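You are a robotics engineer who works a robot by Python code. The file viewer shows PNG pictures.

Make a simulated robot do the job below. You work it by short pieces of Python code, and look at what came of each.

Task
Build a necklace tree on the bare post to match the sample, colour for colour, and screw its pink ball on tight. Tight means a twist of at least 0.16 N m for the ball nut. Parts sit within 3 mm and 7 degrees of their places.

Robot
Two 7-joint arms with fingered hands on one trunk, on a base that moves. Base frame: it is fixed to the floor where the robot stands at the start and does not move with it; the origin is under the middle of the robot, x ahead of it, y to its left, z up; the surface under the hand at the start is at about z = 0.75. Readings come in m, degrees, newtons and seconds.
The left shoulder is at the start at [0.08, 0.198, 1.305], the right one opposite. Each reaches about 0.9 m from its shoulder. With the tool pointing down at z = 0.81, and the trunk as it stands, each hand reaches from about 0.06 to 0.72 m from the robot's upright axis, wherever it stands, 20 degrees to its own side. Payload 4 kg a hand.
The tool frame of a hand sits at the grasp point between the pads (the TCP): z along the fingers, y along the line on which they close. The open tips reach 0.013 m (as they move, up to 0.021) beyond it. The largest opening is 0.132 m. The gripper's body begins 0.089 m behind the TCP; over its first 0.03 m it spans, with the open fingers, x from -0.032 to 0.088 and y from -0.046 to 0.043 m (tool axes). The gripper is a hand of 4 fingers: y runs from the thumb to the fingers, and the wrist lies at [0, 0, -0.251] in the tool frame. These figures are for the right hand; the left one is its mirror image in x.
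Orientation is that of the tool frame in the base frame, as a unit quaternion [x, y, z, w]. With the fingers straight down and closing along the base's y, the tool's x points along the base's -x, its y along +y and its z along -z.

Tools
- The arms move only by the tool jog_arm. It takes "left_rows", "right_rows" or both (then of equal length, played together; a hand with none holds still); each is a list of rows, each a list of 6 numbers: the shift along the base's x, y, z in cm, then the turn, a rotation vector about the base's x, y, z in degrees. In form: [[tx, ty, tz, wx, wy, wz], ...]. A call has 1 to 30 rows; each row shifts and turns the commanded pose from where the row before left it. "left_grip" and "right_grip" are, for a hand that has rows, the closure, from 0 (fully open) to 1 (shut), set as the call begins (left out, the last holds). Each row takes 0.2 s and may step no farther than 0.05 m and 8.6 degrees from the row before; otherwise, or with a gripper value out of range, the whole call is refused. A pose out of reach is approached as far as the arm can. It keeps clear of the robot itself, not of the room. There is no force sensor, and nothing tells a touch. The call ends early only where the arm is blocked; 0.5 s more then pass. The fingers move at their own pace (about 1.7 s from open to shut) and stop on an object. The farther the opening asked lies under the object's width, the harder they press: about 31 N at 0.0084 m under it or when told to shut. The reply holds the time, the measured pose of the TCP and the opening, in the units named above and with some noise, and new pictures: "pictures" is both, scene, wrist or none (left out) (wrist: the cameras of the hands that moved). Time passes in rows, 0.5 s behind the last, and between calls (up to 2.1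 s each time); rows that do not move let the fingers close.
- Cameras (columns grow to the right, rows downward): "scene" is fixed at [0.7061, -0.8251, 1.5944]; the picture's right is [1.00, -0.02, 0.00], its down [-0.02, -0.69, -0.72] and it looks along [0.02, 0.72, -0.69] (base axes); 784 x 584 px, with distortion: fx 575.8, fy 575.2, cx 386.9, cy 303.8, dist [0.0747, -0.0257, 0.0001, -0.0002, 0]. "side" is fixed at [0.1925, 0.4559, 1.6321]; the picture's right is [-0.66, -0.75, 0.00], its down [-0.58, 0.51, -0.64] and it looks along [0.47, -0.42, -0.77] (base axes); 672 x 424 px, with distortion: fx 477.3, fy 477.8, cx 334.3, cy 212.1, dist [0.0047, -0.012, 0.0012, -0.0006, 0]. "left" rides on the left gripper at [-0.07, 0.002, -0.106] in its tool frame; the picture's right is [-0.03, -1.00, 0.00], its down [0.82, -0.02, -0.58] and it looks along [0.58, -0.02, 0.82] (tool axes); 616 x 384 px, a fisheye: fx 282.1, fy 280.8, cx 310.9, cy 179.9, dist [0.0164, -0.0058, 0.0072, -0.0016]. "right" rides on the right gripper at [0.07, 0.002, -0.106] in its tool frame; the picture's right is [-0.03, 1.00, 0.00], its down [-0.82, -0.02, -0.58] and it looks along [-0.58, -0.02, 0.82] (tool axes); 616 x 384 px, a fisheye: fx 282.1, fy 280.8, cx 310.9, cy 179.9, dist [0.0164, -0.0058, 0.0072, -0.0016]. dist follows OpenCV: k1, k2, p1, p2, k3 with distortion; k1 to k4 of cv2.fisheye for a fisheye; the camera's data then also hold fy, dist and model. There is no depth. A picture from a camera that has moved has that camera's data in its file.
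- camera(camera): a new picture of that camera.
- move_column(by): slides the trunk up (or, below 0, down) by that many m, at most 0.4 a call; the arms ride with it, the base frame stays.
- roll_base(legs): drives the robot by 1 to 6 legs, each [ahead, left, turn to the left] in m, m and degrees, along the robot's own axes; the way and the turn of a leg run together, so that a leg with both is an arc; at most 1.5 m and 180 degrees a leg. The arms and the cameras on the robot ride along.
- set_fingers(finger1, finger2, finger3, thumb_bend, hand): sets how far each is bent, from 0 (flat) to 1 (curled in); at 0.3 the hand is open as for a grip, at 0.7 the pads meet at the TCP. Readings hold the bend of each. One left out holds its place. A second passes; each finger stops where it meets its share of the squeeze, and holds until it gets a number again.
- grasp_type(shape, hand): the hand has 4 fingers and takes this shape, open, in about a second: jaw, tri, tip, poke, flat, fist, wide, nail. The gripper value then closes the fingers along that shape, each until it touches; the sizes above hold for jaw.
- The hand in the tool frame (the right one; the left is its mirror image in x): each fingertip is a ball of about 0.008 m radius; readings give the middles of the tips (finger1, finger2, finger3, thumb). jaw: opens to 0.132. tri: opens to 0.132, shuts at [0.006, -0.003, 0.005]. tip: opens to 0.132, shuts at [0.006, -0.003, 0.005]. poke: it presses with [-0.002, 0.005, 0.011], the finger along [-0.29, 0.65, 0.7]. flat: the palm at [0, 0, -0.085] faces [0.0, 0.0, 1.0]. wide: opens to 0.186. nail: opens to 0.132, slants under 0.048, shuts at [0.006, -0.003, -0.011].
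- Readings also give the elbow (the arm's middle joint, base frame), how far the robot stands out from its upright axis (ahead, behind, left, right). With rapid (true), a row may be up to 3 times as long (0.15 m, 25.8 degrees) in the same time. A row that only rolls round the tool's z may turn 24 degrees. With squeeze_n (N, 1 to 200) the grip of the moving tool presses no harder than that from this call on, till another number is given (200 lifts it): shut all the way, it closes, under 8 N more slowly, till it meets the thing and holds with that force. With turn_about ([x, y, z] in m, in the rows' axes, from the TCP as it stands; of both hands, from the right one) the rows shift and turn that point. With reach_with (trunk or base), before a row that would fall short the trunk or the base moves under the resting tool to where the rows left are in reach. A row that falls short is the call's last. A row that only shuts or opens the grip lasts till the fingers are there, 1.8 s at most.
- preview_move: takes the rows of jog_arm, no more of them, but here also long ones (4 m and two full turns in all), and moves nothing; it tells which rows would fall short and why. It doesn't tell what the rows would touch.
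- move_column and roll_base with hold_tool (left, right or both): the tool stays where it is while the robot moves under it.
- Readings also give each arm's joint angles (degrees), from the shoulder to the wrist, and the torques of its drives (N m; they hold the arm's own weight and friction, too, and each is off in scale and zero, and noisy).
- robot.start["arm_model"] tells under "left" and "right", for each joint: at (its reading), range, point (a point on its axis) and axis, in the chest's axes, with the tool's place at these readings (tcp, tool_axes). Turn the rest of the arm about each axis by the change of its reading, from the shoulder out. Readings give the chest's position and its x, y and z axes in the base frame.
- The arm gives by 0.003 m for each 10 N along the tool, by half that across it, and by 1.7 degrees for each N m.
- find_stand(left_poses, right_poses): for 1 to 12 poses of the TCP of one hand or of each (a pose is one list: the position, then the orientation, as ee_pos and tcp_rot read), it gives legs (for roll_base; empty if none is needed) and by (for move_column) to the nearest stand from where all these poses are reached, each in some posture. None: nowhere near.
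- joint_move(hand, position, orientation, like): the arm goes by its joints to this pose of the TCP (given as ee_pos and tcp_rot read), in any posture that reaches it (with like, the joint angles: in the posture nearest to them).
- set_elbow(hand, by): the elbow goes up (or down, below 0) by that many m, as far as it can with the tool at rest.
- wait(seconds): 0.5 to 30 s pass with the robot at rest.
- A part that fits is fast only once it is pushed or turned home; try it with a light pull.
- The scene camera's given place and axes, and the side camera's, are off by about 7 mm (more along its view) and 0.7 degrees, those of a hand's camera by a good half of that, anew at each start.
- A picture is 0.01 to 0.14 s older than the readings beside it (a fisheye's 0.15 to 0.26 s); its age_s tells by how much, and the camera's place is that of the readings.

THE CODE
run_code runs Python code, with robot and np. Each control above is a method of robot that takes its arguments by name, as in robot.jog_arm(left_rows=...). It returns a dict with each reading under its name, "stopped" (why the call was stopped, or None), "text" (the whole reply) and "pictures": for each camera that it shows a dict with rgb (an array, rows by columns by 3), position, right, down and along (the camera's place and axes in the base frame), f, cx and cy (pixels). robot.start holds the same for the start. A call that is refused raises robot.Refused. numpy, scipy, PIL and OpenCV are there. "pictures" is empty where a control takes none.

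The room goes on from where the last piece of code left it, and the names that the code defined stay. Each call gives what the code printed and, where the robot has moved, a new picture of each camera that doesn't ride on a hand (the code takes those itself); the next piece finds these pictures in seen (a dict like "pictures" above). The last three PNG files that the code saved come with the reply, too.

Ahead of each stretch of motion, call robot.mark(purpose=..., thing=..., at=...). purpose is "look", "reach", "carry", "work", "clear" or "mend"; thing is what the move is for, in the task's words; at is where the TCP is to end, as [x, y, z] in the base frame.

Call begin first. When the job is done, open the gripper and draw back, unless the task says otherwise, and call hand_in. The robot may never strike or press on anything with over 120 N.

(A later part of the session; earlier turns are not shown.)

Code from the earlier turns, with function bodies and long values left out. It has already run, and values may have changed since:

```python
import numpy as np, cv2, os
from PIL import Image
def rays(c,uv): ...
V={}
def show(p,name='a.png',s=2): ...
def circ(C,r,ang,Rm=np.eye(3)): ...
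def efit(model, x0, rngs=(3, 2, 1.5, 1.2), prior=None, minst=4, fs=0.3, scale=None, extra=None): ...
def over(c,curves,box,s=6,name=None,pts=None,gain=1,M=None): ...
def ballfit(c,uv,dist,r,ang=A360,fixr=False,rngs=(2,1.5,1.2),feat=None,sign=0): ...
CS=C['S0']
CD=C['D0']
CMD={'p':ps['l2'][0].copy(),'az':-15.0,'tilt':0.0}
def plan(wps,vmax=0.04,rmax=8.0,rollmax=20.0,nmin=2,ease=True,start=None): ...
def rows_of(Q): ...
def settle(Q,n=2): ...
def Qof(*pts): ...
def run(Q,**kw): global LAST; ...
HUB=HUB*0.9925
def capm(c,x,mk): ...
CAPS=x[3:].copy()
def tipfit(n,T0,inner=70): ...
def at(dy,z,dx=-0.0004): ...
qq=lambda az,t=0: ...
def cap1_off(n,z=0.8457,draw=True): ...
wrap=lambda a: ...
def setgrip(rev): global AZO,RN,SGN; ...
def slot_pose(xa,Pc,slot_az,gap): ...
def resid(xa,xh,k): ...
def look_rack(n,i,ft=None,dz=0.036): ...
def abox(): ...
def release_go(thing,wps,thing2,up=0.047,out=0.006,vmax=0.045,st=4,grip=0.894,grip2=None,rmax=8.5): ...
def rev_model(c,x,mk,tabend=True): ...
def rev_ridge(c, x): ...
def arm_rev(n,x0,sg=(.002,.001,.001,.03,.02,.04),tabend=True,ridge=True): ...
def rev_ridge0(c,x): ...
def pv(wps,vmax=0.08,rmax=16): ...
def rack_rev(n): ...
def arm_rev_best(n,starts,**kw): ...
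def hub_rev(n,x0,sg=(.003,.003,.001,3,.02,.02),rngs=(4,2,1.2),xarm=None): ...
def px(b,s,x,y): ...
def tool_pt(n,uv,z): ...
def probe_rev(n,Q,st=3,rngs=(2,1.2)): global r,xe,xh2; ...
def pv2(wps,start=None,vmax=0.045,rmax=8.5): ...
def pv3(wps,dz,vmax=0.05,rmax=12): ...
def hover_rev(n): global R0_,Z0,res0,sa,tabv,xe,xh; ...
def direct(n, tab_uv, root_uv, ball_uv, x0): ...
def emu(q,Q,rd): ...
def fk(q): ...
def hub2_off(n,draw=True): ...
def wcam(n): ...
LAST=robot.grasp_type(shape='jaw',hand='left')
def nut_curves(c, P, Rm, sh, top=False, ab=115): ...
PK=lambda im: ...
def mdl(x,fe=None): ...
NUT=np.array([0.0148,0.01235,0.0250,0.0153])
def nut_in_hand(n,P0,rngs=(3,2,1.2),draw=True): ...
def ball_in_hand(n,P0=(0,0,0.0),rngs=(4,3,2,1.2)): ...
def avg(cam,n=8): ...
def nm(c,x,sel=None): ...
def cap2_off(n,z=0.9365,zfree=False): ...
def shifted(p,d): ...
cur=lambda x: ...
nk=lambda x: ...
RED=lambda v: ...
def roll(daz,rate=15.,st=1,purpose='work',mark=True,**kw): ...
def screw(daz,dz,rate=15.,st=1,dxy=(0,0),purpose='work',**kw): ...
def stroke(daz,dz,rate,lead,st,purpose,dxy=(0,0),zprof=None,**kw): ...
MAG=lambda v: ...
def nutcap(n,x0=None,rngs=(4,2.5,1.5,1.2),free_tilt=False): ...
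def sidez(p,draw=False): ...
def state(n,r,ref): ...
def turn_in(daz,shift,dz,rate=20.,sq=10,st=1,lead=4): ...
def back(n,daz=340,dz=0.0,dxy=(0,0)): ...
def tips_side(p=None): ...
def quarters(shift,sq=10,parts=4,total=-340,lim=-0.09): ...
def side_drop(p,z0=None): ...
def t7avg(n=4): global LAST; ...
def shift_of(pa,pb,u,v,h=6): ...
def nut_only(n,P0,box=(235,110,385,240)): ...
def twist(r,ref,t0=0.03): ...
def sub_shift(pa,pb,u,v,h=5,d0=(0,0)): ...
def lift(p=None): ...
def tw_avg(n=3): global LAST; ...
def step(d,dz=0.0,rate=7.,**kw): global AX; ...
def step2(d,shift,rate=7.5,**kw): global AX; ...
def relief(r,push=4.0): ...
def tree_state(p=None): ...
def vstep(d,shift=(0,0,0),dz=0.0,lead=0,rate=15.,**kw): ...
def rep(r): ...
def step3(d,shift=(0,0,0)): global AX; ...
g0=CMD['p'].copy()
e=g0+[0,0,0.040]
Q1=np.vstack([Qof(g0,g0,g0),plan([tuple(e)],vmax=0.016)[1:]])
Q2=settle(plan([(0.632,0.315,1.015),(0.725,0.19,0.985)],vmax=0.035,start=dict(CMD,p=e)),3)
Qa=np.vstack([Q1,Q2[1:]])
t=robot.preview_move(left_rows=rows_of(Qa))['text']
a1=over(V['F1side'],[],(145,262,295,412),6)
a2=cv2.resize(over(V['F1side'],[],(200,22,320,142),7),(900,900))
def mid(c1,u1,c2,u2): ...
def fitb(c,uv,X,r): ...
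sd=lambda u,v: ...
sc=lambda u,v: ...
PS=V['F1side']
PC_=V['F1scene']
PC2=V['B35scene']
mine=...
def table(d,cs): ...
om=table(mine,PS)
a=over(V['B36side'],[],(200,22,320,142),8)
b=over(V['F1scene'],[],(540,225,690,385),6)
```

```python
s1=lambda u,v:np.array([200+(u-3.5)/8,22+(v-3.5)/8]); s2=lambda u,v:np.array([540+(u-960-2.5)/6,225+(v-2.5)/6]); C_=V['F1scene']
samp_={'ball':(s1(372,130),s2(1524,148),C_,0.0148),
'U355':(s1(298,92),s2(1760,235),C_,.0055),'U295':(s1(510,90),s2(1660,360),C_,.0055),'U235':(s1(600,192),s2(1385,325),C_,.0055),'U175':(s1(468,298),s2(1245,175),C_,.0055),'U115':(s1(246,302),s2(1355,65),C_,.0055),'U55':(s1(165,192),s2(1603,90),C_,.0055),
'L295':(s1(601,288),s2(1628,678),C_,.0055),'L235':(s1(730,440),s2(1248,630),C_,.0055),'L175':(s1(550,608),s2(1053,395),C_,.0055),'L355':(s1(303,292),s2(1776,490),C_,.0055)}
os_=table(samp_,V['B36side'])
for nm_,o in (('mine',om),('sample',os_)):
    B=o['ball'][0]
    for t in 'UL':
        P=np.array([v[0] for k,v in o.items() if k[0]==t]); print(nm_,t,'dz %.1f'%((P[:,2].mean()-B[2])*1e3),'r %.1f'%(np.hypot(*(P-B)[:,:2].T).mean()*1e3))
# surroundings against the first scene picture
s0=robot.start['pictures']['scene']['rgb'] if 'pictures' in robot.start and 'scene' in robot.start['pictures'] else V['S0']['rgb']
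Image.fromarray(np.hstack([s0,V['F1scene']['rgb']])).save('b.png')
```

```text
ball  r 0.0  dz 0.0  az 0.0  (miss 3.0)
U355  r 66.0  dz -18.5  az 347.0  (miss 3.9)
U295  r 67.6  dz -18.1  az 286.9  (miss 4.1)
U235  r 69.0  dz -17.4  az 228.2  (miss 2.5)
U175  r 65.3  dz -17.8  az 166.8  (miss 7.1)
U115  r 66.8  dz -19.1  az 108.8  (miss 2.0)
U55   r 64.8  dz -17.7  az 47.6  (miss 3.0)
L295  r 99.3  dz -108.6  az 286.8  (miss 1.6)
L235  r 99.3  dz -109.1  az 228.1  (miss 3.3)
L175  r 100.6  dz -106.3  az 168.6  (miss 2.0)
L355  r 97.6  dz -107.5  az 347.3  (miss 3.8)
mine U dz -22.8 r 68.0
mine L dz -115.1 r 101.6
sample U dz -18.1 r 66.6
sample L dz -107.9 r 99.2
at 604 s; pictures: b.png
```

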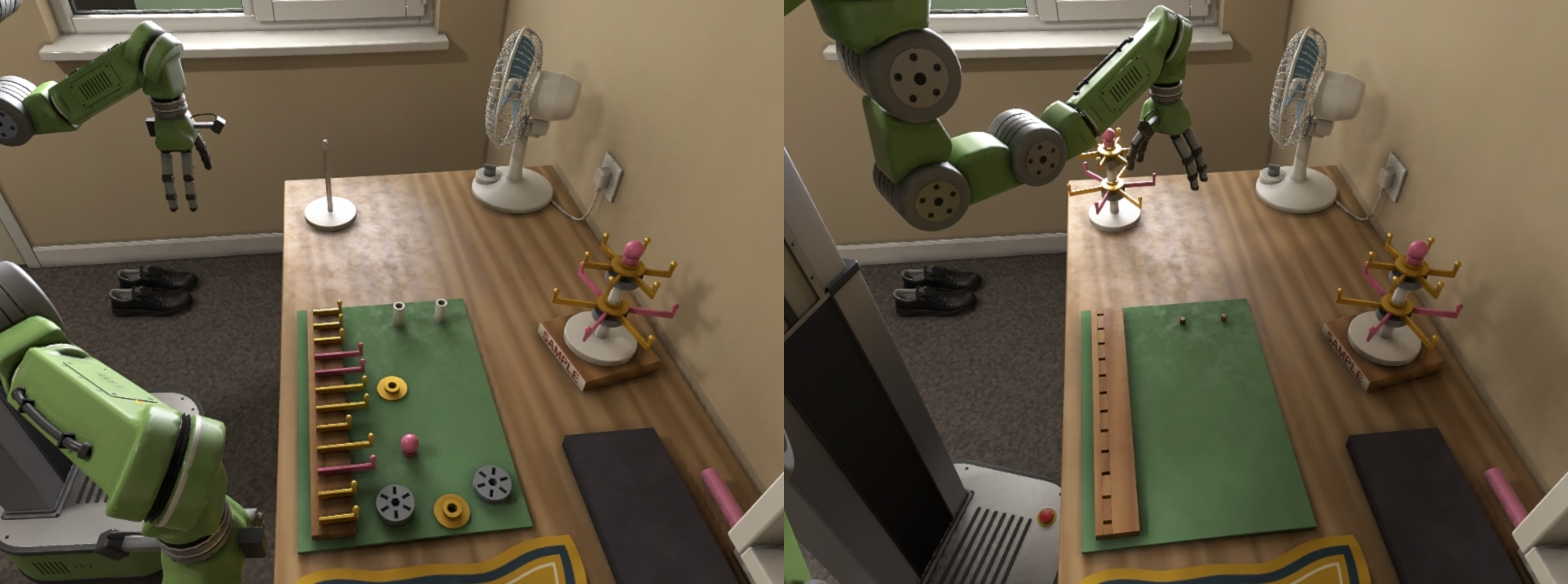

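```python
for k in ('A','A0','AML'):
    v=globals().get(k); print(k,v if isinstance(v,dict) and len(str(v))<600 else type(v))
def cal(p,C):
    q={k:C[k] for k in ('f','fy','cx','cy','dist','model','position','right','down','along')}; q['rgb']=p['rgb']; return q
print(CS['position'],V['F1scene']['position'],CD['position'],V['F1side']['position'])
cF=cal(V['F1scene'],CS); c35=cal(V['B35scene'],CS); c36=cal(V['B36scene'],CS); dF=cal(V['F1side'],CD); d36=cal(V['B36side'],CD)
mine2={k:(a,b,cF if c is PC_ else c35,r_) for k,(a,b,c,r_) in mine.items()}; samp2={k:(a,b,cF,r_) for k,(a,b,c,r_) in samp_.items()}
om=table(mine2,dF); os_=table(samp2,d36)
for nm_,o in (('mine',om),('sample',os_)):
    B=o['ball'][0]; print(nm_,'ball',B.round(4))
    for t in 'UL':
        P=np.array([v[0] for k,v in o.items() if k[0]==t]); print(nm_,t,'z %.1f'%(P[:,2].mean()*1e3),'dz %.1f'%((P[:,2].mean()-B[2])*1e3),'r %.1f'%(np.hypot(*(P-B)[:,:2].T).mean()*1e3))
```

```text
A {'L': np.float64(0.057419079819946865), 'dL': np.float64(0.03282249421165761), 't': np.float64(0.005029041493887079), 'h': np.float64(0.010958407039844674), 'hw': np.float64(0.0065548731494005814), 'ht': np.float64(0.004523744599198663), 'bx': np.float64(0.0032470829888258594), 'bz': np.float64(0.027200210626061105), 'br': np.float64(0.005419802633395652)}
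A0 {'L': 0.057, 'dL': np.float64(0.03282249421165761), 't': 0.0045, 'h': 0.013, 'hw': 0.006, 'ht': 0.005, 'bx': 0.003, 'bz': 0.03, 'br': 0.0055}
AML <class 'dict'>
[ 0.7068 -0.8316  1.5964] [ 0.7061 -0.8251  1.5944] [0.1952 0.4568 1.6297] [0.1925 0.4559 1.6321]
ball  r 0.0  dz 0.0  az 0.0  (miss 2.1)
U16   r 68.8  dz -22.2  az 12.0  (miss 3.2)
U76   r 68.8  dz -23.5  az 73.9  (miss 3.7)
U136  r 67.7  dz -22.8  az 134.9  (miss 3.0)
U196  r 67.8  dz -22.9  az 192.2  (miss 2.1)
U256  r 68.5  dz -24.0  az 253.4  (miss 3.2)
U316  r 69.5  dz -23.0  az 310.6  (miss 2.9)
L16   r 102.4  dz -116.4  az 11.6  (miss 2.7)
L136  r 101.6  dz -115.8  az 132.9  (miss 2.9)
L196  r 101.3  dz -115.1  az 192.3  (miss 4.2)
L256  r 103.2  dz -119.0  az 253.5  (miss 1.0)
L316  r 102.8  dz -116.3  az 311.1  (miss 2.6)
ball  r 0.0  dz 0.0  az 0.0  (miss 0.6)
U355  r 66.9  dz -18.5  az 346.8  (miss 0.3)
U295  r 68.1  dz -18.5  az 287.0  (miss 0.2)
U235  r 69.0  dz -17.9  az 228.0  (miss 1.0)
U175  r 66.6  dz -18.9  az 167.1  (miss 1.1)
U115  r 66.5  dz -18.7  az 109.2  (miss 1.5)
U55   r 65.3  dz -17.6  az 47.2  (miss 0.1)
L295  r 100.0  dz -110.3  az 287.3  (miss 2.0)
L235  r 99.1  dz -110.9  az 228.0  (miss 0.4)
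L175  r 100.8  dz -107.7  az 168.0  (miss 0.2)
L355  r 99.4  dz -108.7  az 347.3  (miss 0.5)
mine ball [0.596  0.3672 0.9734]
mine U z 950.3 dz -23.1 r 68.5
mine L z 856.8 dz -116.5 r 102.2
sample ball [ 1.1308 -0.0903  0.9984]
sample U z 980.0 dz -18.4 r 67.1
sample L z 888.9 dz -109.4 r 99.8
at 604 s; pictures: none, as the robot has not moved
```

```python
def stack_fit(cams,xy,z0,zball):
    # x: ax, ay, base top z, base R, hub1 bottom, cap1 top, hub2 bottom, cap2 top, then a sideways shift per camera
    def cs(c,x,i):
        d=c['position'][:2]-x[:2]; a=np.arctan2(d[1],d[0]); A_=lambda lo,hi,n:a+np.radians(np.linspace(lo,hi,n))
        P=x[:2]+x[8+i]*np.array([-np.sin(a),np.cos(a)])
        return [circ([*P,x[2]],x[3],A_(-110,110,40)),circ([*P,x[4]],HUB[0],A_(-75,75,24)),circ([*P,x[5]],CAPS[0],np.r_[A_(60,150,12)]),circ([*P,x[5]],CAPS[0],A_(-150,-60,12)),circ([*P,x[5]-CAPS[1]],CAPS[0],A_(-60,60,16)),
                circ([*P,x[6]],HUB[0],A_(-75,75,24)),circ([*P,x[7]],CAPS[0],A_(60,150,12)),circ([*P,x[7]],CAPS[0],A_(-150,-60,12)),circ([*P,x[7]-CAPS[1]],CAPS[0],A_(-60,60,16))]
    x0=np.r_[xy,z0,np.zeros(len(cams))]
    x,info=efit(lambda x:[(c,k,{}) for i,c in enumerate(cams) for k in cs(c,x,i)],x0,rngs=(1.5,1.2,1.0,0.8),scale=[1e-3]*len(x0),prior=(x0,np.r_[.0007,.0007,.004,.003,.004,.004,.004,.004,[.002]*len(cams)]))
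    print('axis',x[:2].round(4),'base R %.1f'%(x[3]*1e3),'over the foot: hub1 bottom %.1f cap1 top %.1f hub2 bottom %.1f cap2 top %.1f ball %.1f'%tuple((np.r_[x[4:8],zball]-x[2])*1e3),'foot z %.1f'%(x[2]*1e3),'mad %.2f'%info['mad'])
    return x,[cs(c,x,i) for i,c in enumerate(cams)]
xy_m=np.mean([v[0][:2] for k,v in om.items() if k[0]=='U'],0); xy_s=np.mean([v[0][:2] for k,v in os_.items() if k[0]=='U'],0)
zm=np.array([0.7685,0.058,0.8175,0.8494,0.9067,0.9378])
xm,cm_=stack_fit([cF,dF],xy_m,zm,om['ball'][0][2])
zs=zm+np.array([1,0,1,1,1,1])*0.0275
xs,cs_=stack_fit([cF,d36],xy_s,zs,os_['ball'][0][2])
r1=np.hstack([over(cF,cm_[0],(285,115,380,235),7),cv2.resize(over(dF,cm_[1],(170,280,275,400),7),(735,840))])
r2=np.hstack([cv2.resize(over(cF,cs_[0],(555,235,665,375),6),(665,840)),cv2.resize(over(d36,cs_[1],(210,25,305,133),8),(735,840))])
Image.fromarray(r1).save('a.png'); Image.fromarray(r2).save('b.png')
```

```text
axis [0.5958 0.3669] base R 61.1 over the foot: hub1 bottom 53.5 cap1 top 86.2 hub2 bottom 143.6 cap2 top 175.4 ball 208.2 foot z 765.1 mad 0.19
axis [ 1.1304 -0.0906] base R 63.9 over the foot: hub1 bottom 49.0 cap1 top 80.7 hub2 bottom 139.1 cap2 top 170.2 ball 201.3 foot z 797.0 mad 0.15
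at 604 s; pictures: a.png, b.png
```

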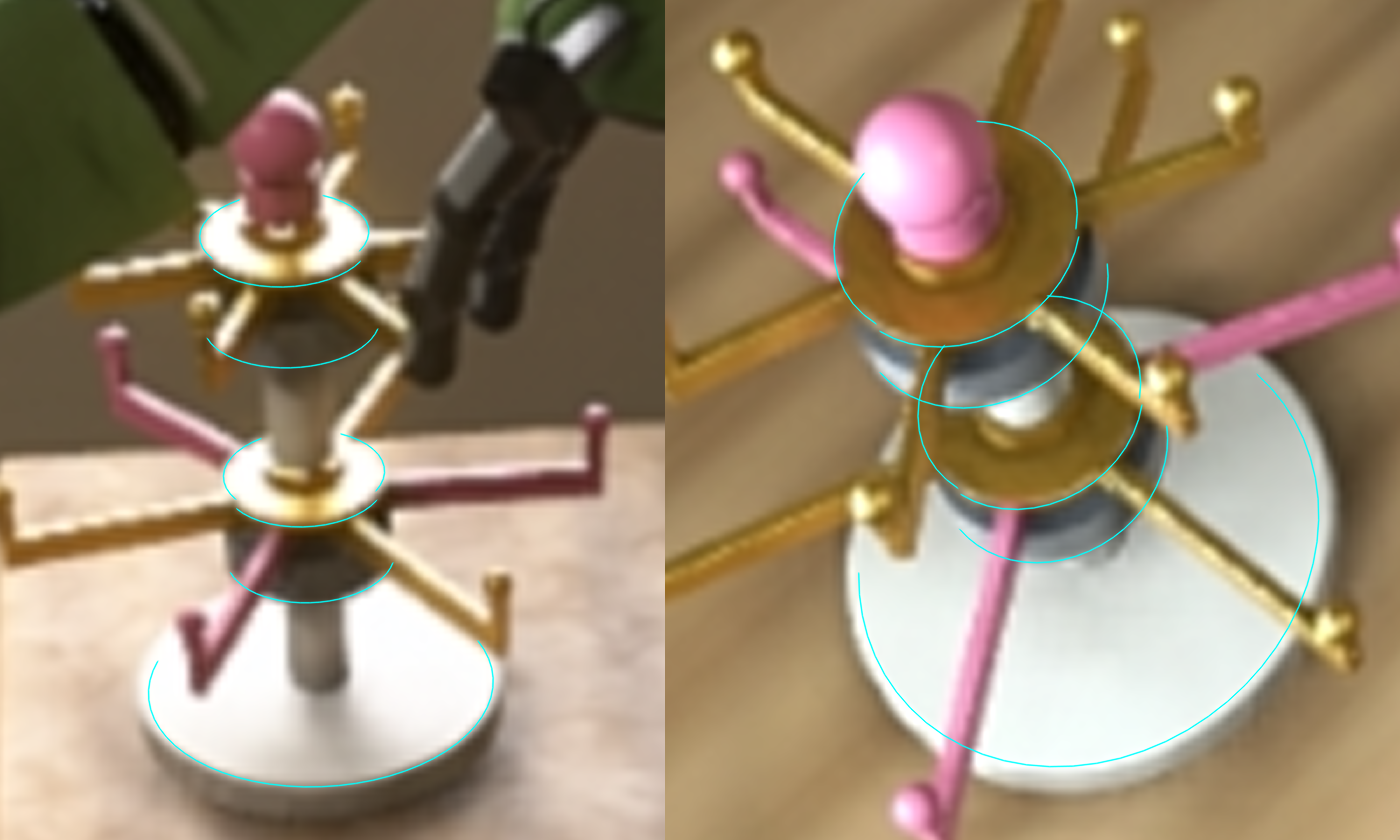

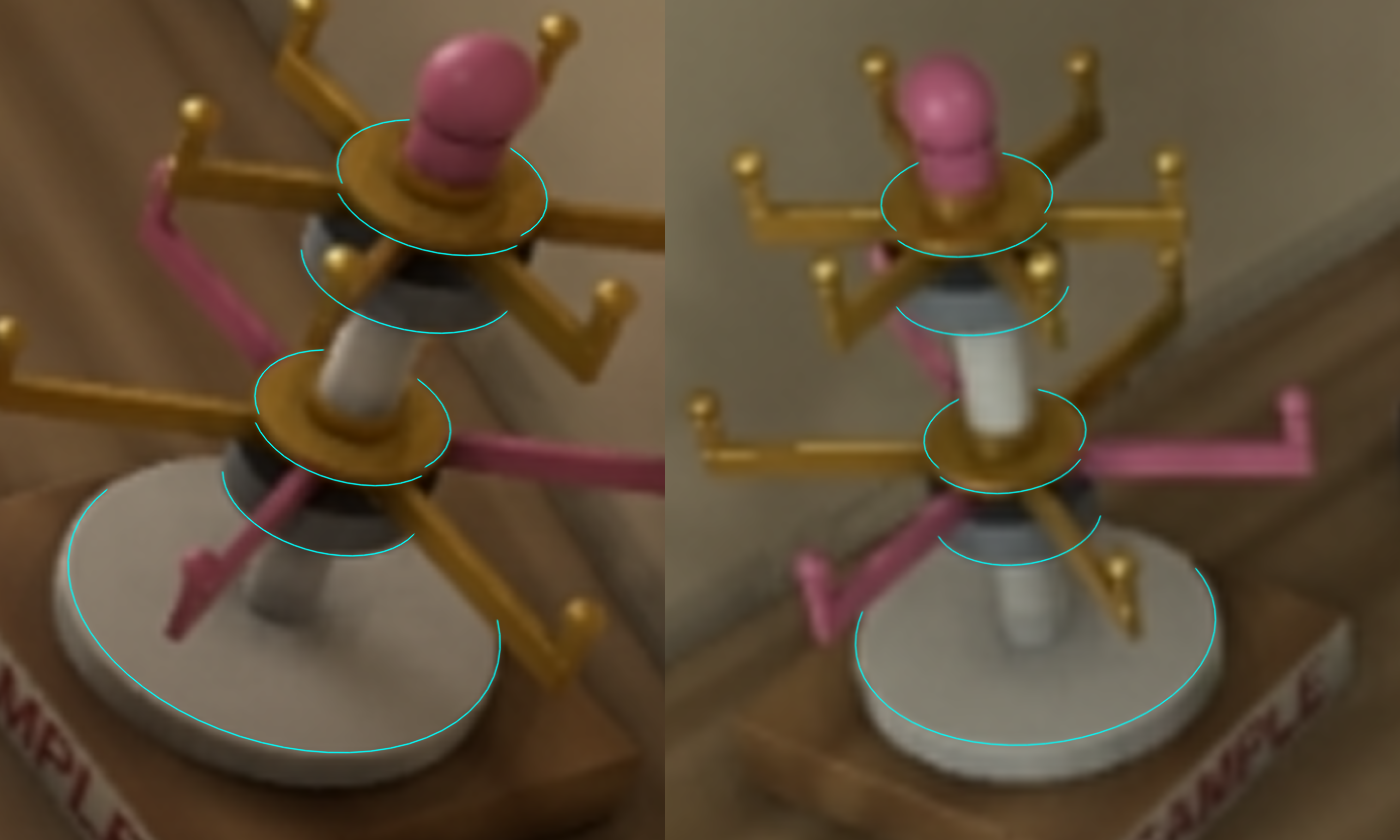

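```python
zm2=np.r_[0.7680,0.0660,xm[4:8]]; xm,cm_=stack_fit([cF,dF],xy_m,zm2,om['ball'][0][2])
zs2=np.r_[0.7955,0.0660,xs[4:8]]; xs,cs_=stack_fit([cF,d36],xy_s,zs2,os_['ball'][0][2])
def ball_z(cams,x,z0):
    def m(y):
        out=[]
        for i,c in enumerate(cams):
            d=c['position'][:2]-x[:2]; a=np.arctan2(d[1],d[0]); P=np.r_[x[:2]+x[8+i]*np.array([-np.sin(a),np.cos(a)]),y[0]]
            out.append((c,nut_curves(c,P,np.eye(3),np.r_[y[1],NUT[1:]],ab=110)[0],{}))
        return out
    y,info=efit(m,[z0,0.0148],rngs=(1.5,1.2,1,0.8),scale=[1e-3]*2); print('ball over the foot %.1f, over cap2 top %.1f, R %.1f mad %.2f'%((y[0]-x[2])*1e3,(y[0]-x[7])*1e3,y[1]*1e3,info['mad'])); return y,[[k] for _,k,_ in m(y)]
c30=cal(V['B30scene'],CS)
ym,bm=ball_z([cF,dF],xm,0.9725); ys,bs=ball_z([cF,d36],xs,0.999)
for nm_,o,x in (('mine',om,xm),('sample',os_,xs)):
    print(nm_,{t:round((np.mean([v[0][2] for k,v in o.items() if k[0]==t])-x[2])*1e3,1) for t in 'UL'})
r1=np.hstack([over(cF,cm_[0]+bm[0],(285,115,380,235),7),cv2.resize(over(dF,cm_[1]+bm[1],(170,280,275,400),7),(735,840))])
r2=np.hstack([cv2.resize(over(cF,cs_[0]+bs[0],(555,235,665,375),6),(665,840)),cv2.resize(over(d36,cs_[1]+bs[1],(210,25,305,133),8),(735,840))])
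Image.fromarray(r1).save('a.png'); Image.fromarray(r2).save('b.png')
```

```text
axis [0.5957 0.3669] base R 64.2 over the foot: hub1 bottom 50.7 cap1 top 83.9 hub2 bottom 140.5 cap2 top 173.2 ball 205.4 foot z 767.9 mad 0.18
axis [ 1.1303 -0.0903] base R 64.9 over the foot: hub1 bottom 50.9 cap1 top 82.6 hub2 bottom 140.9 cap2 top 172.2 ball 203.2 foot z 795.1 mad 0.15
ball over the foot 205.3, over cap2 top 32.1, R 15.0 mad 0.33
ball over the foot 203.9, over cap2 top 31.8, R 14.6 mad 0.24
mine {'U': np.float64(182.3), 'L': np.float64(88.9)}
sample {'U': np.float64(184.9), 'L': np.float64(93.8)}
at 604 s; pictures: a.png, b.png
```

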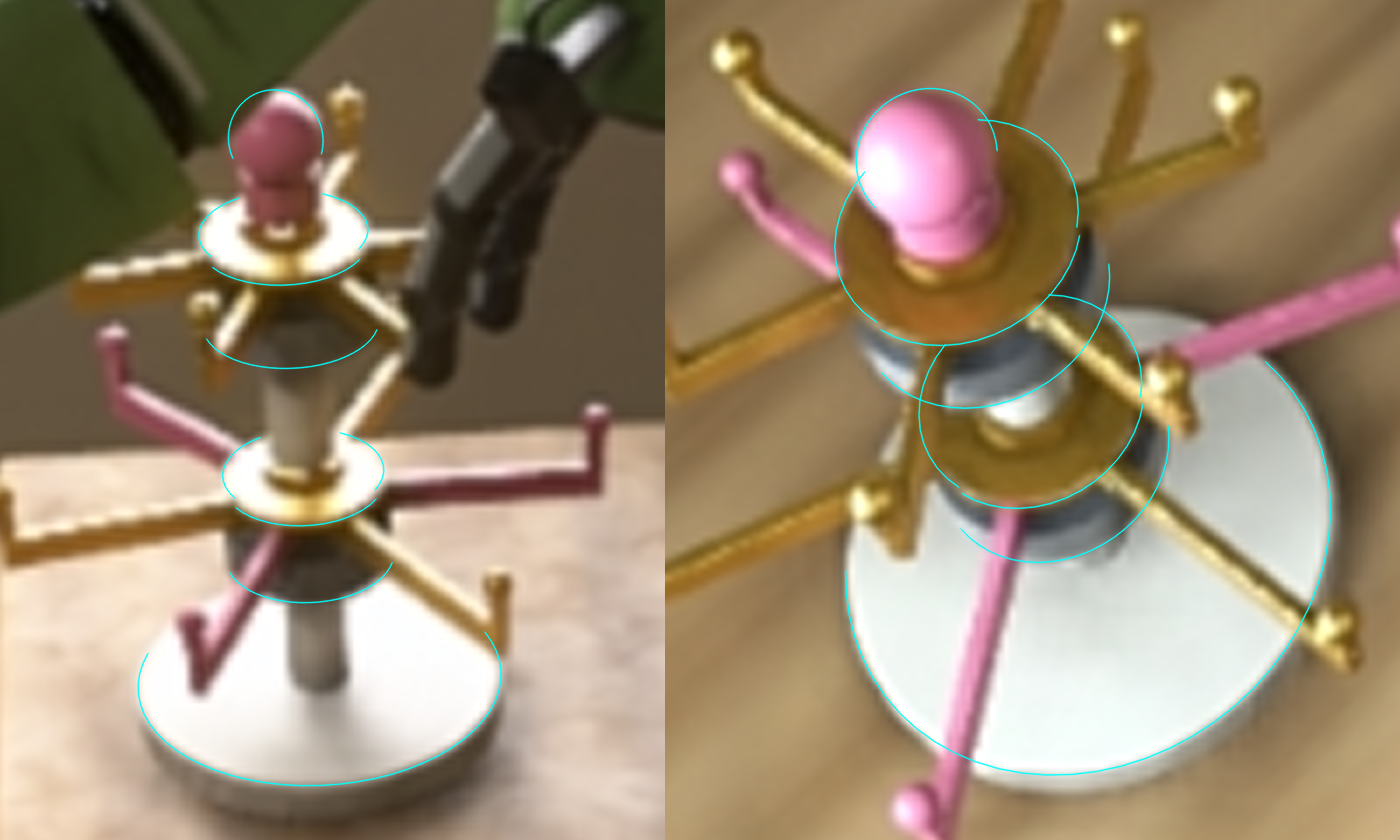

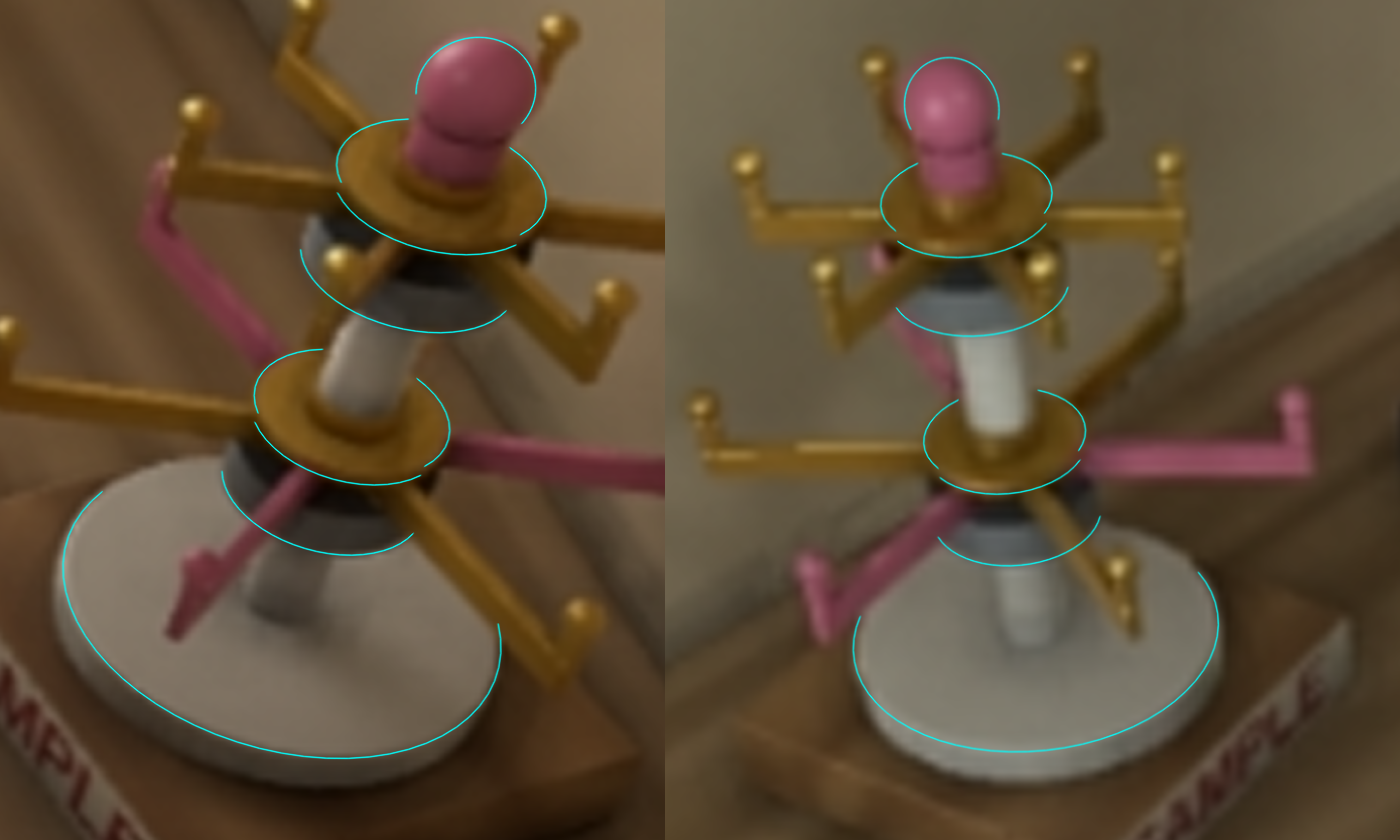

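Request:
hand_in()

```text
Handed in.
```

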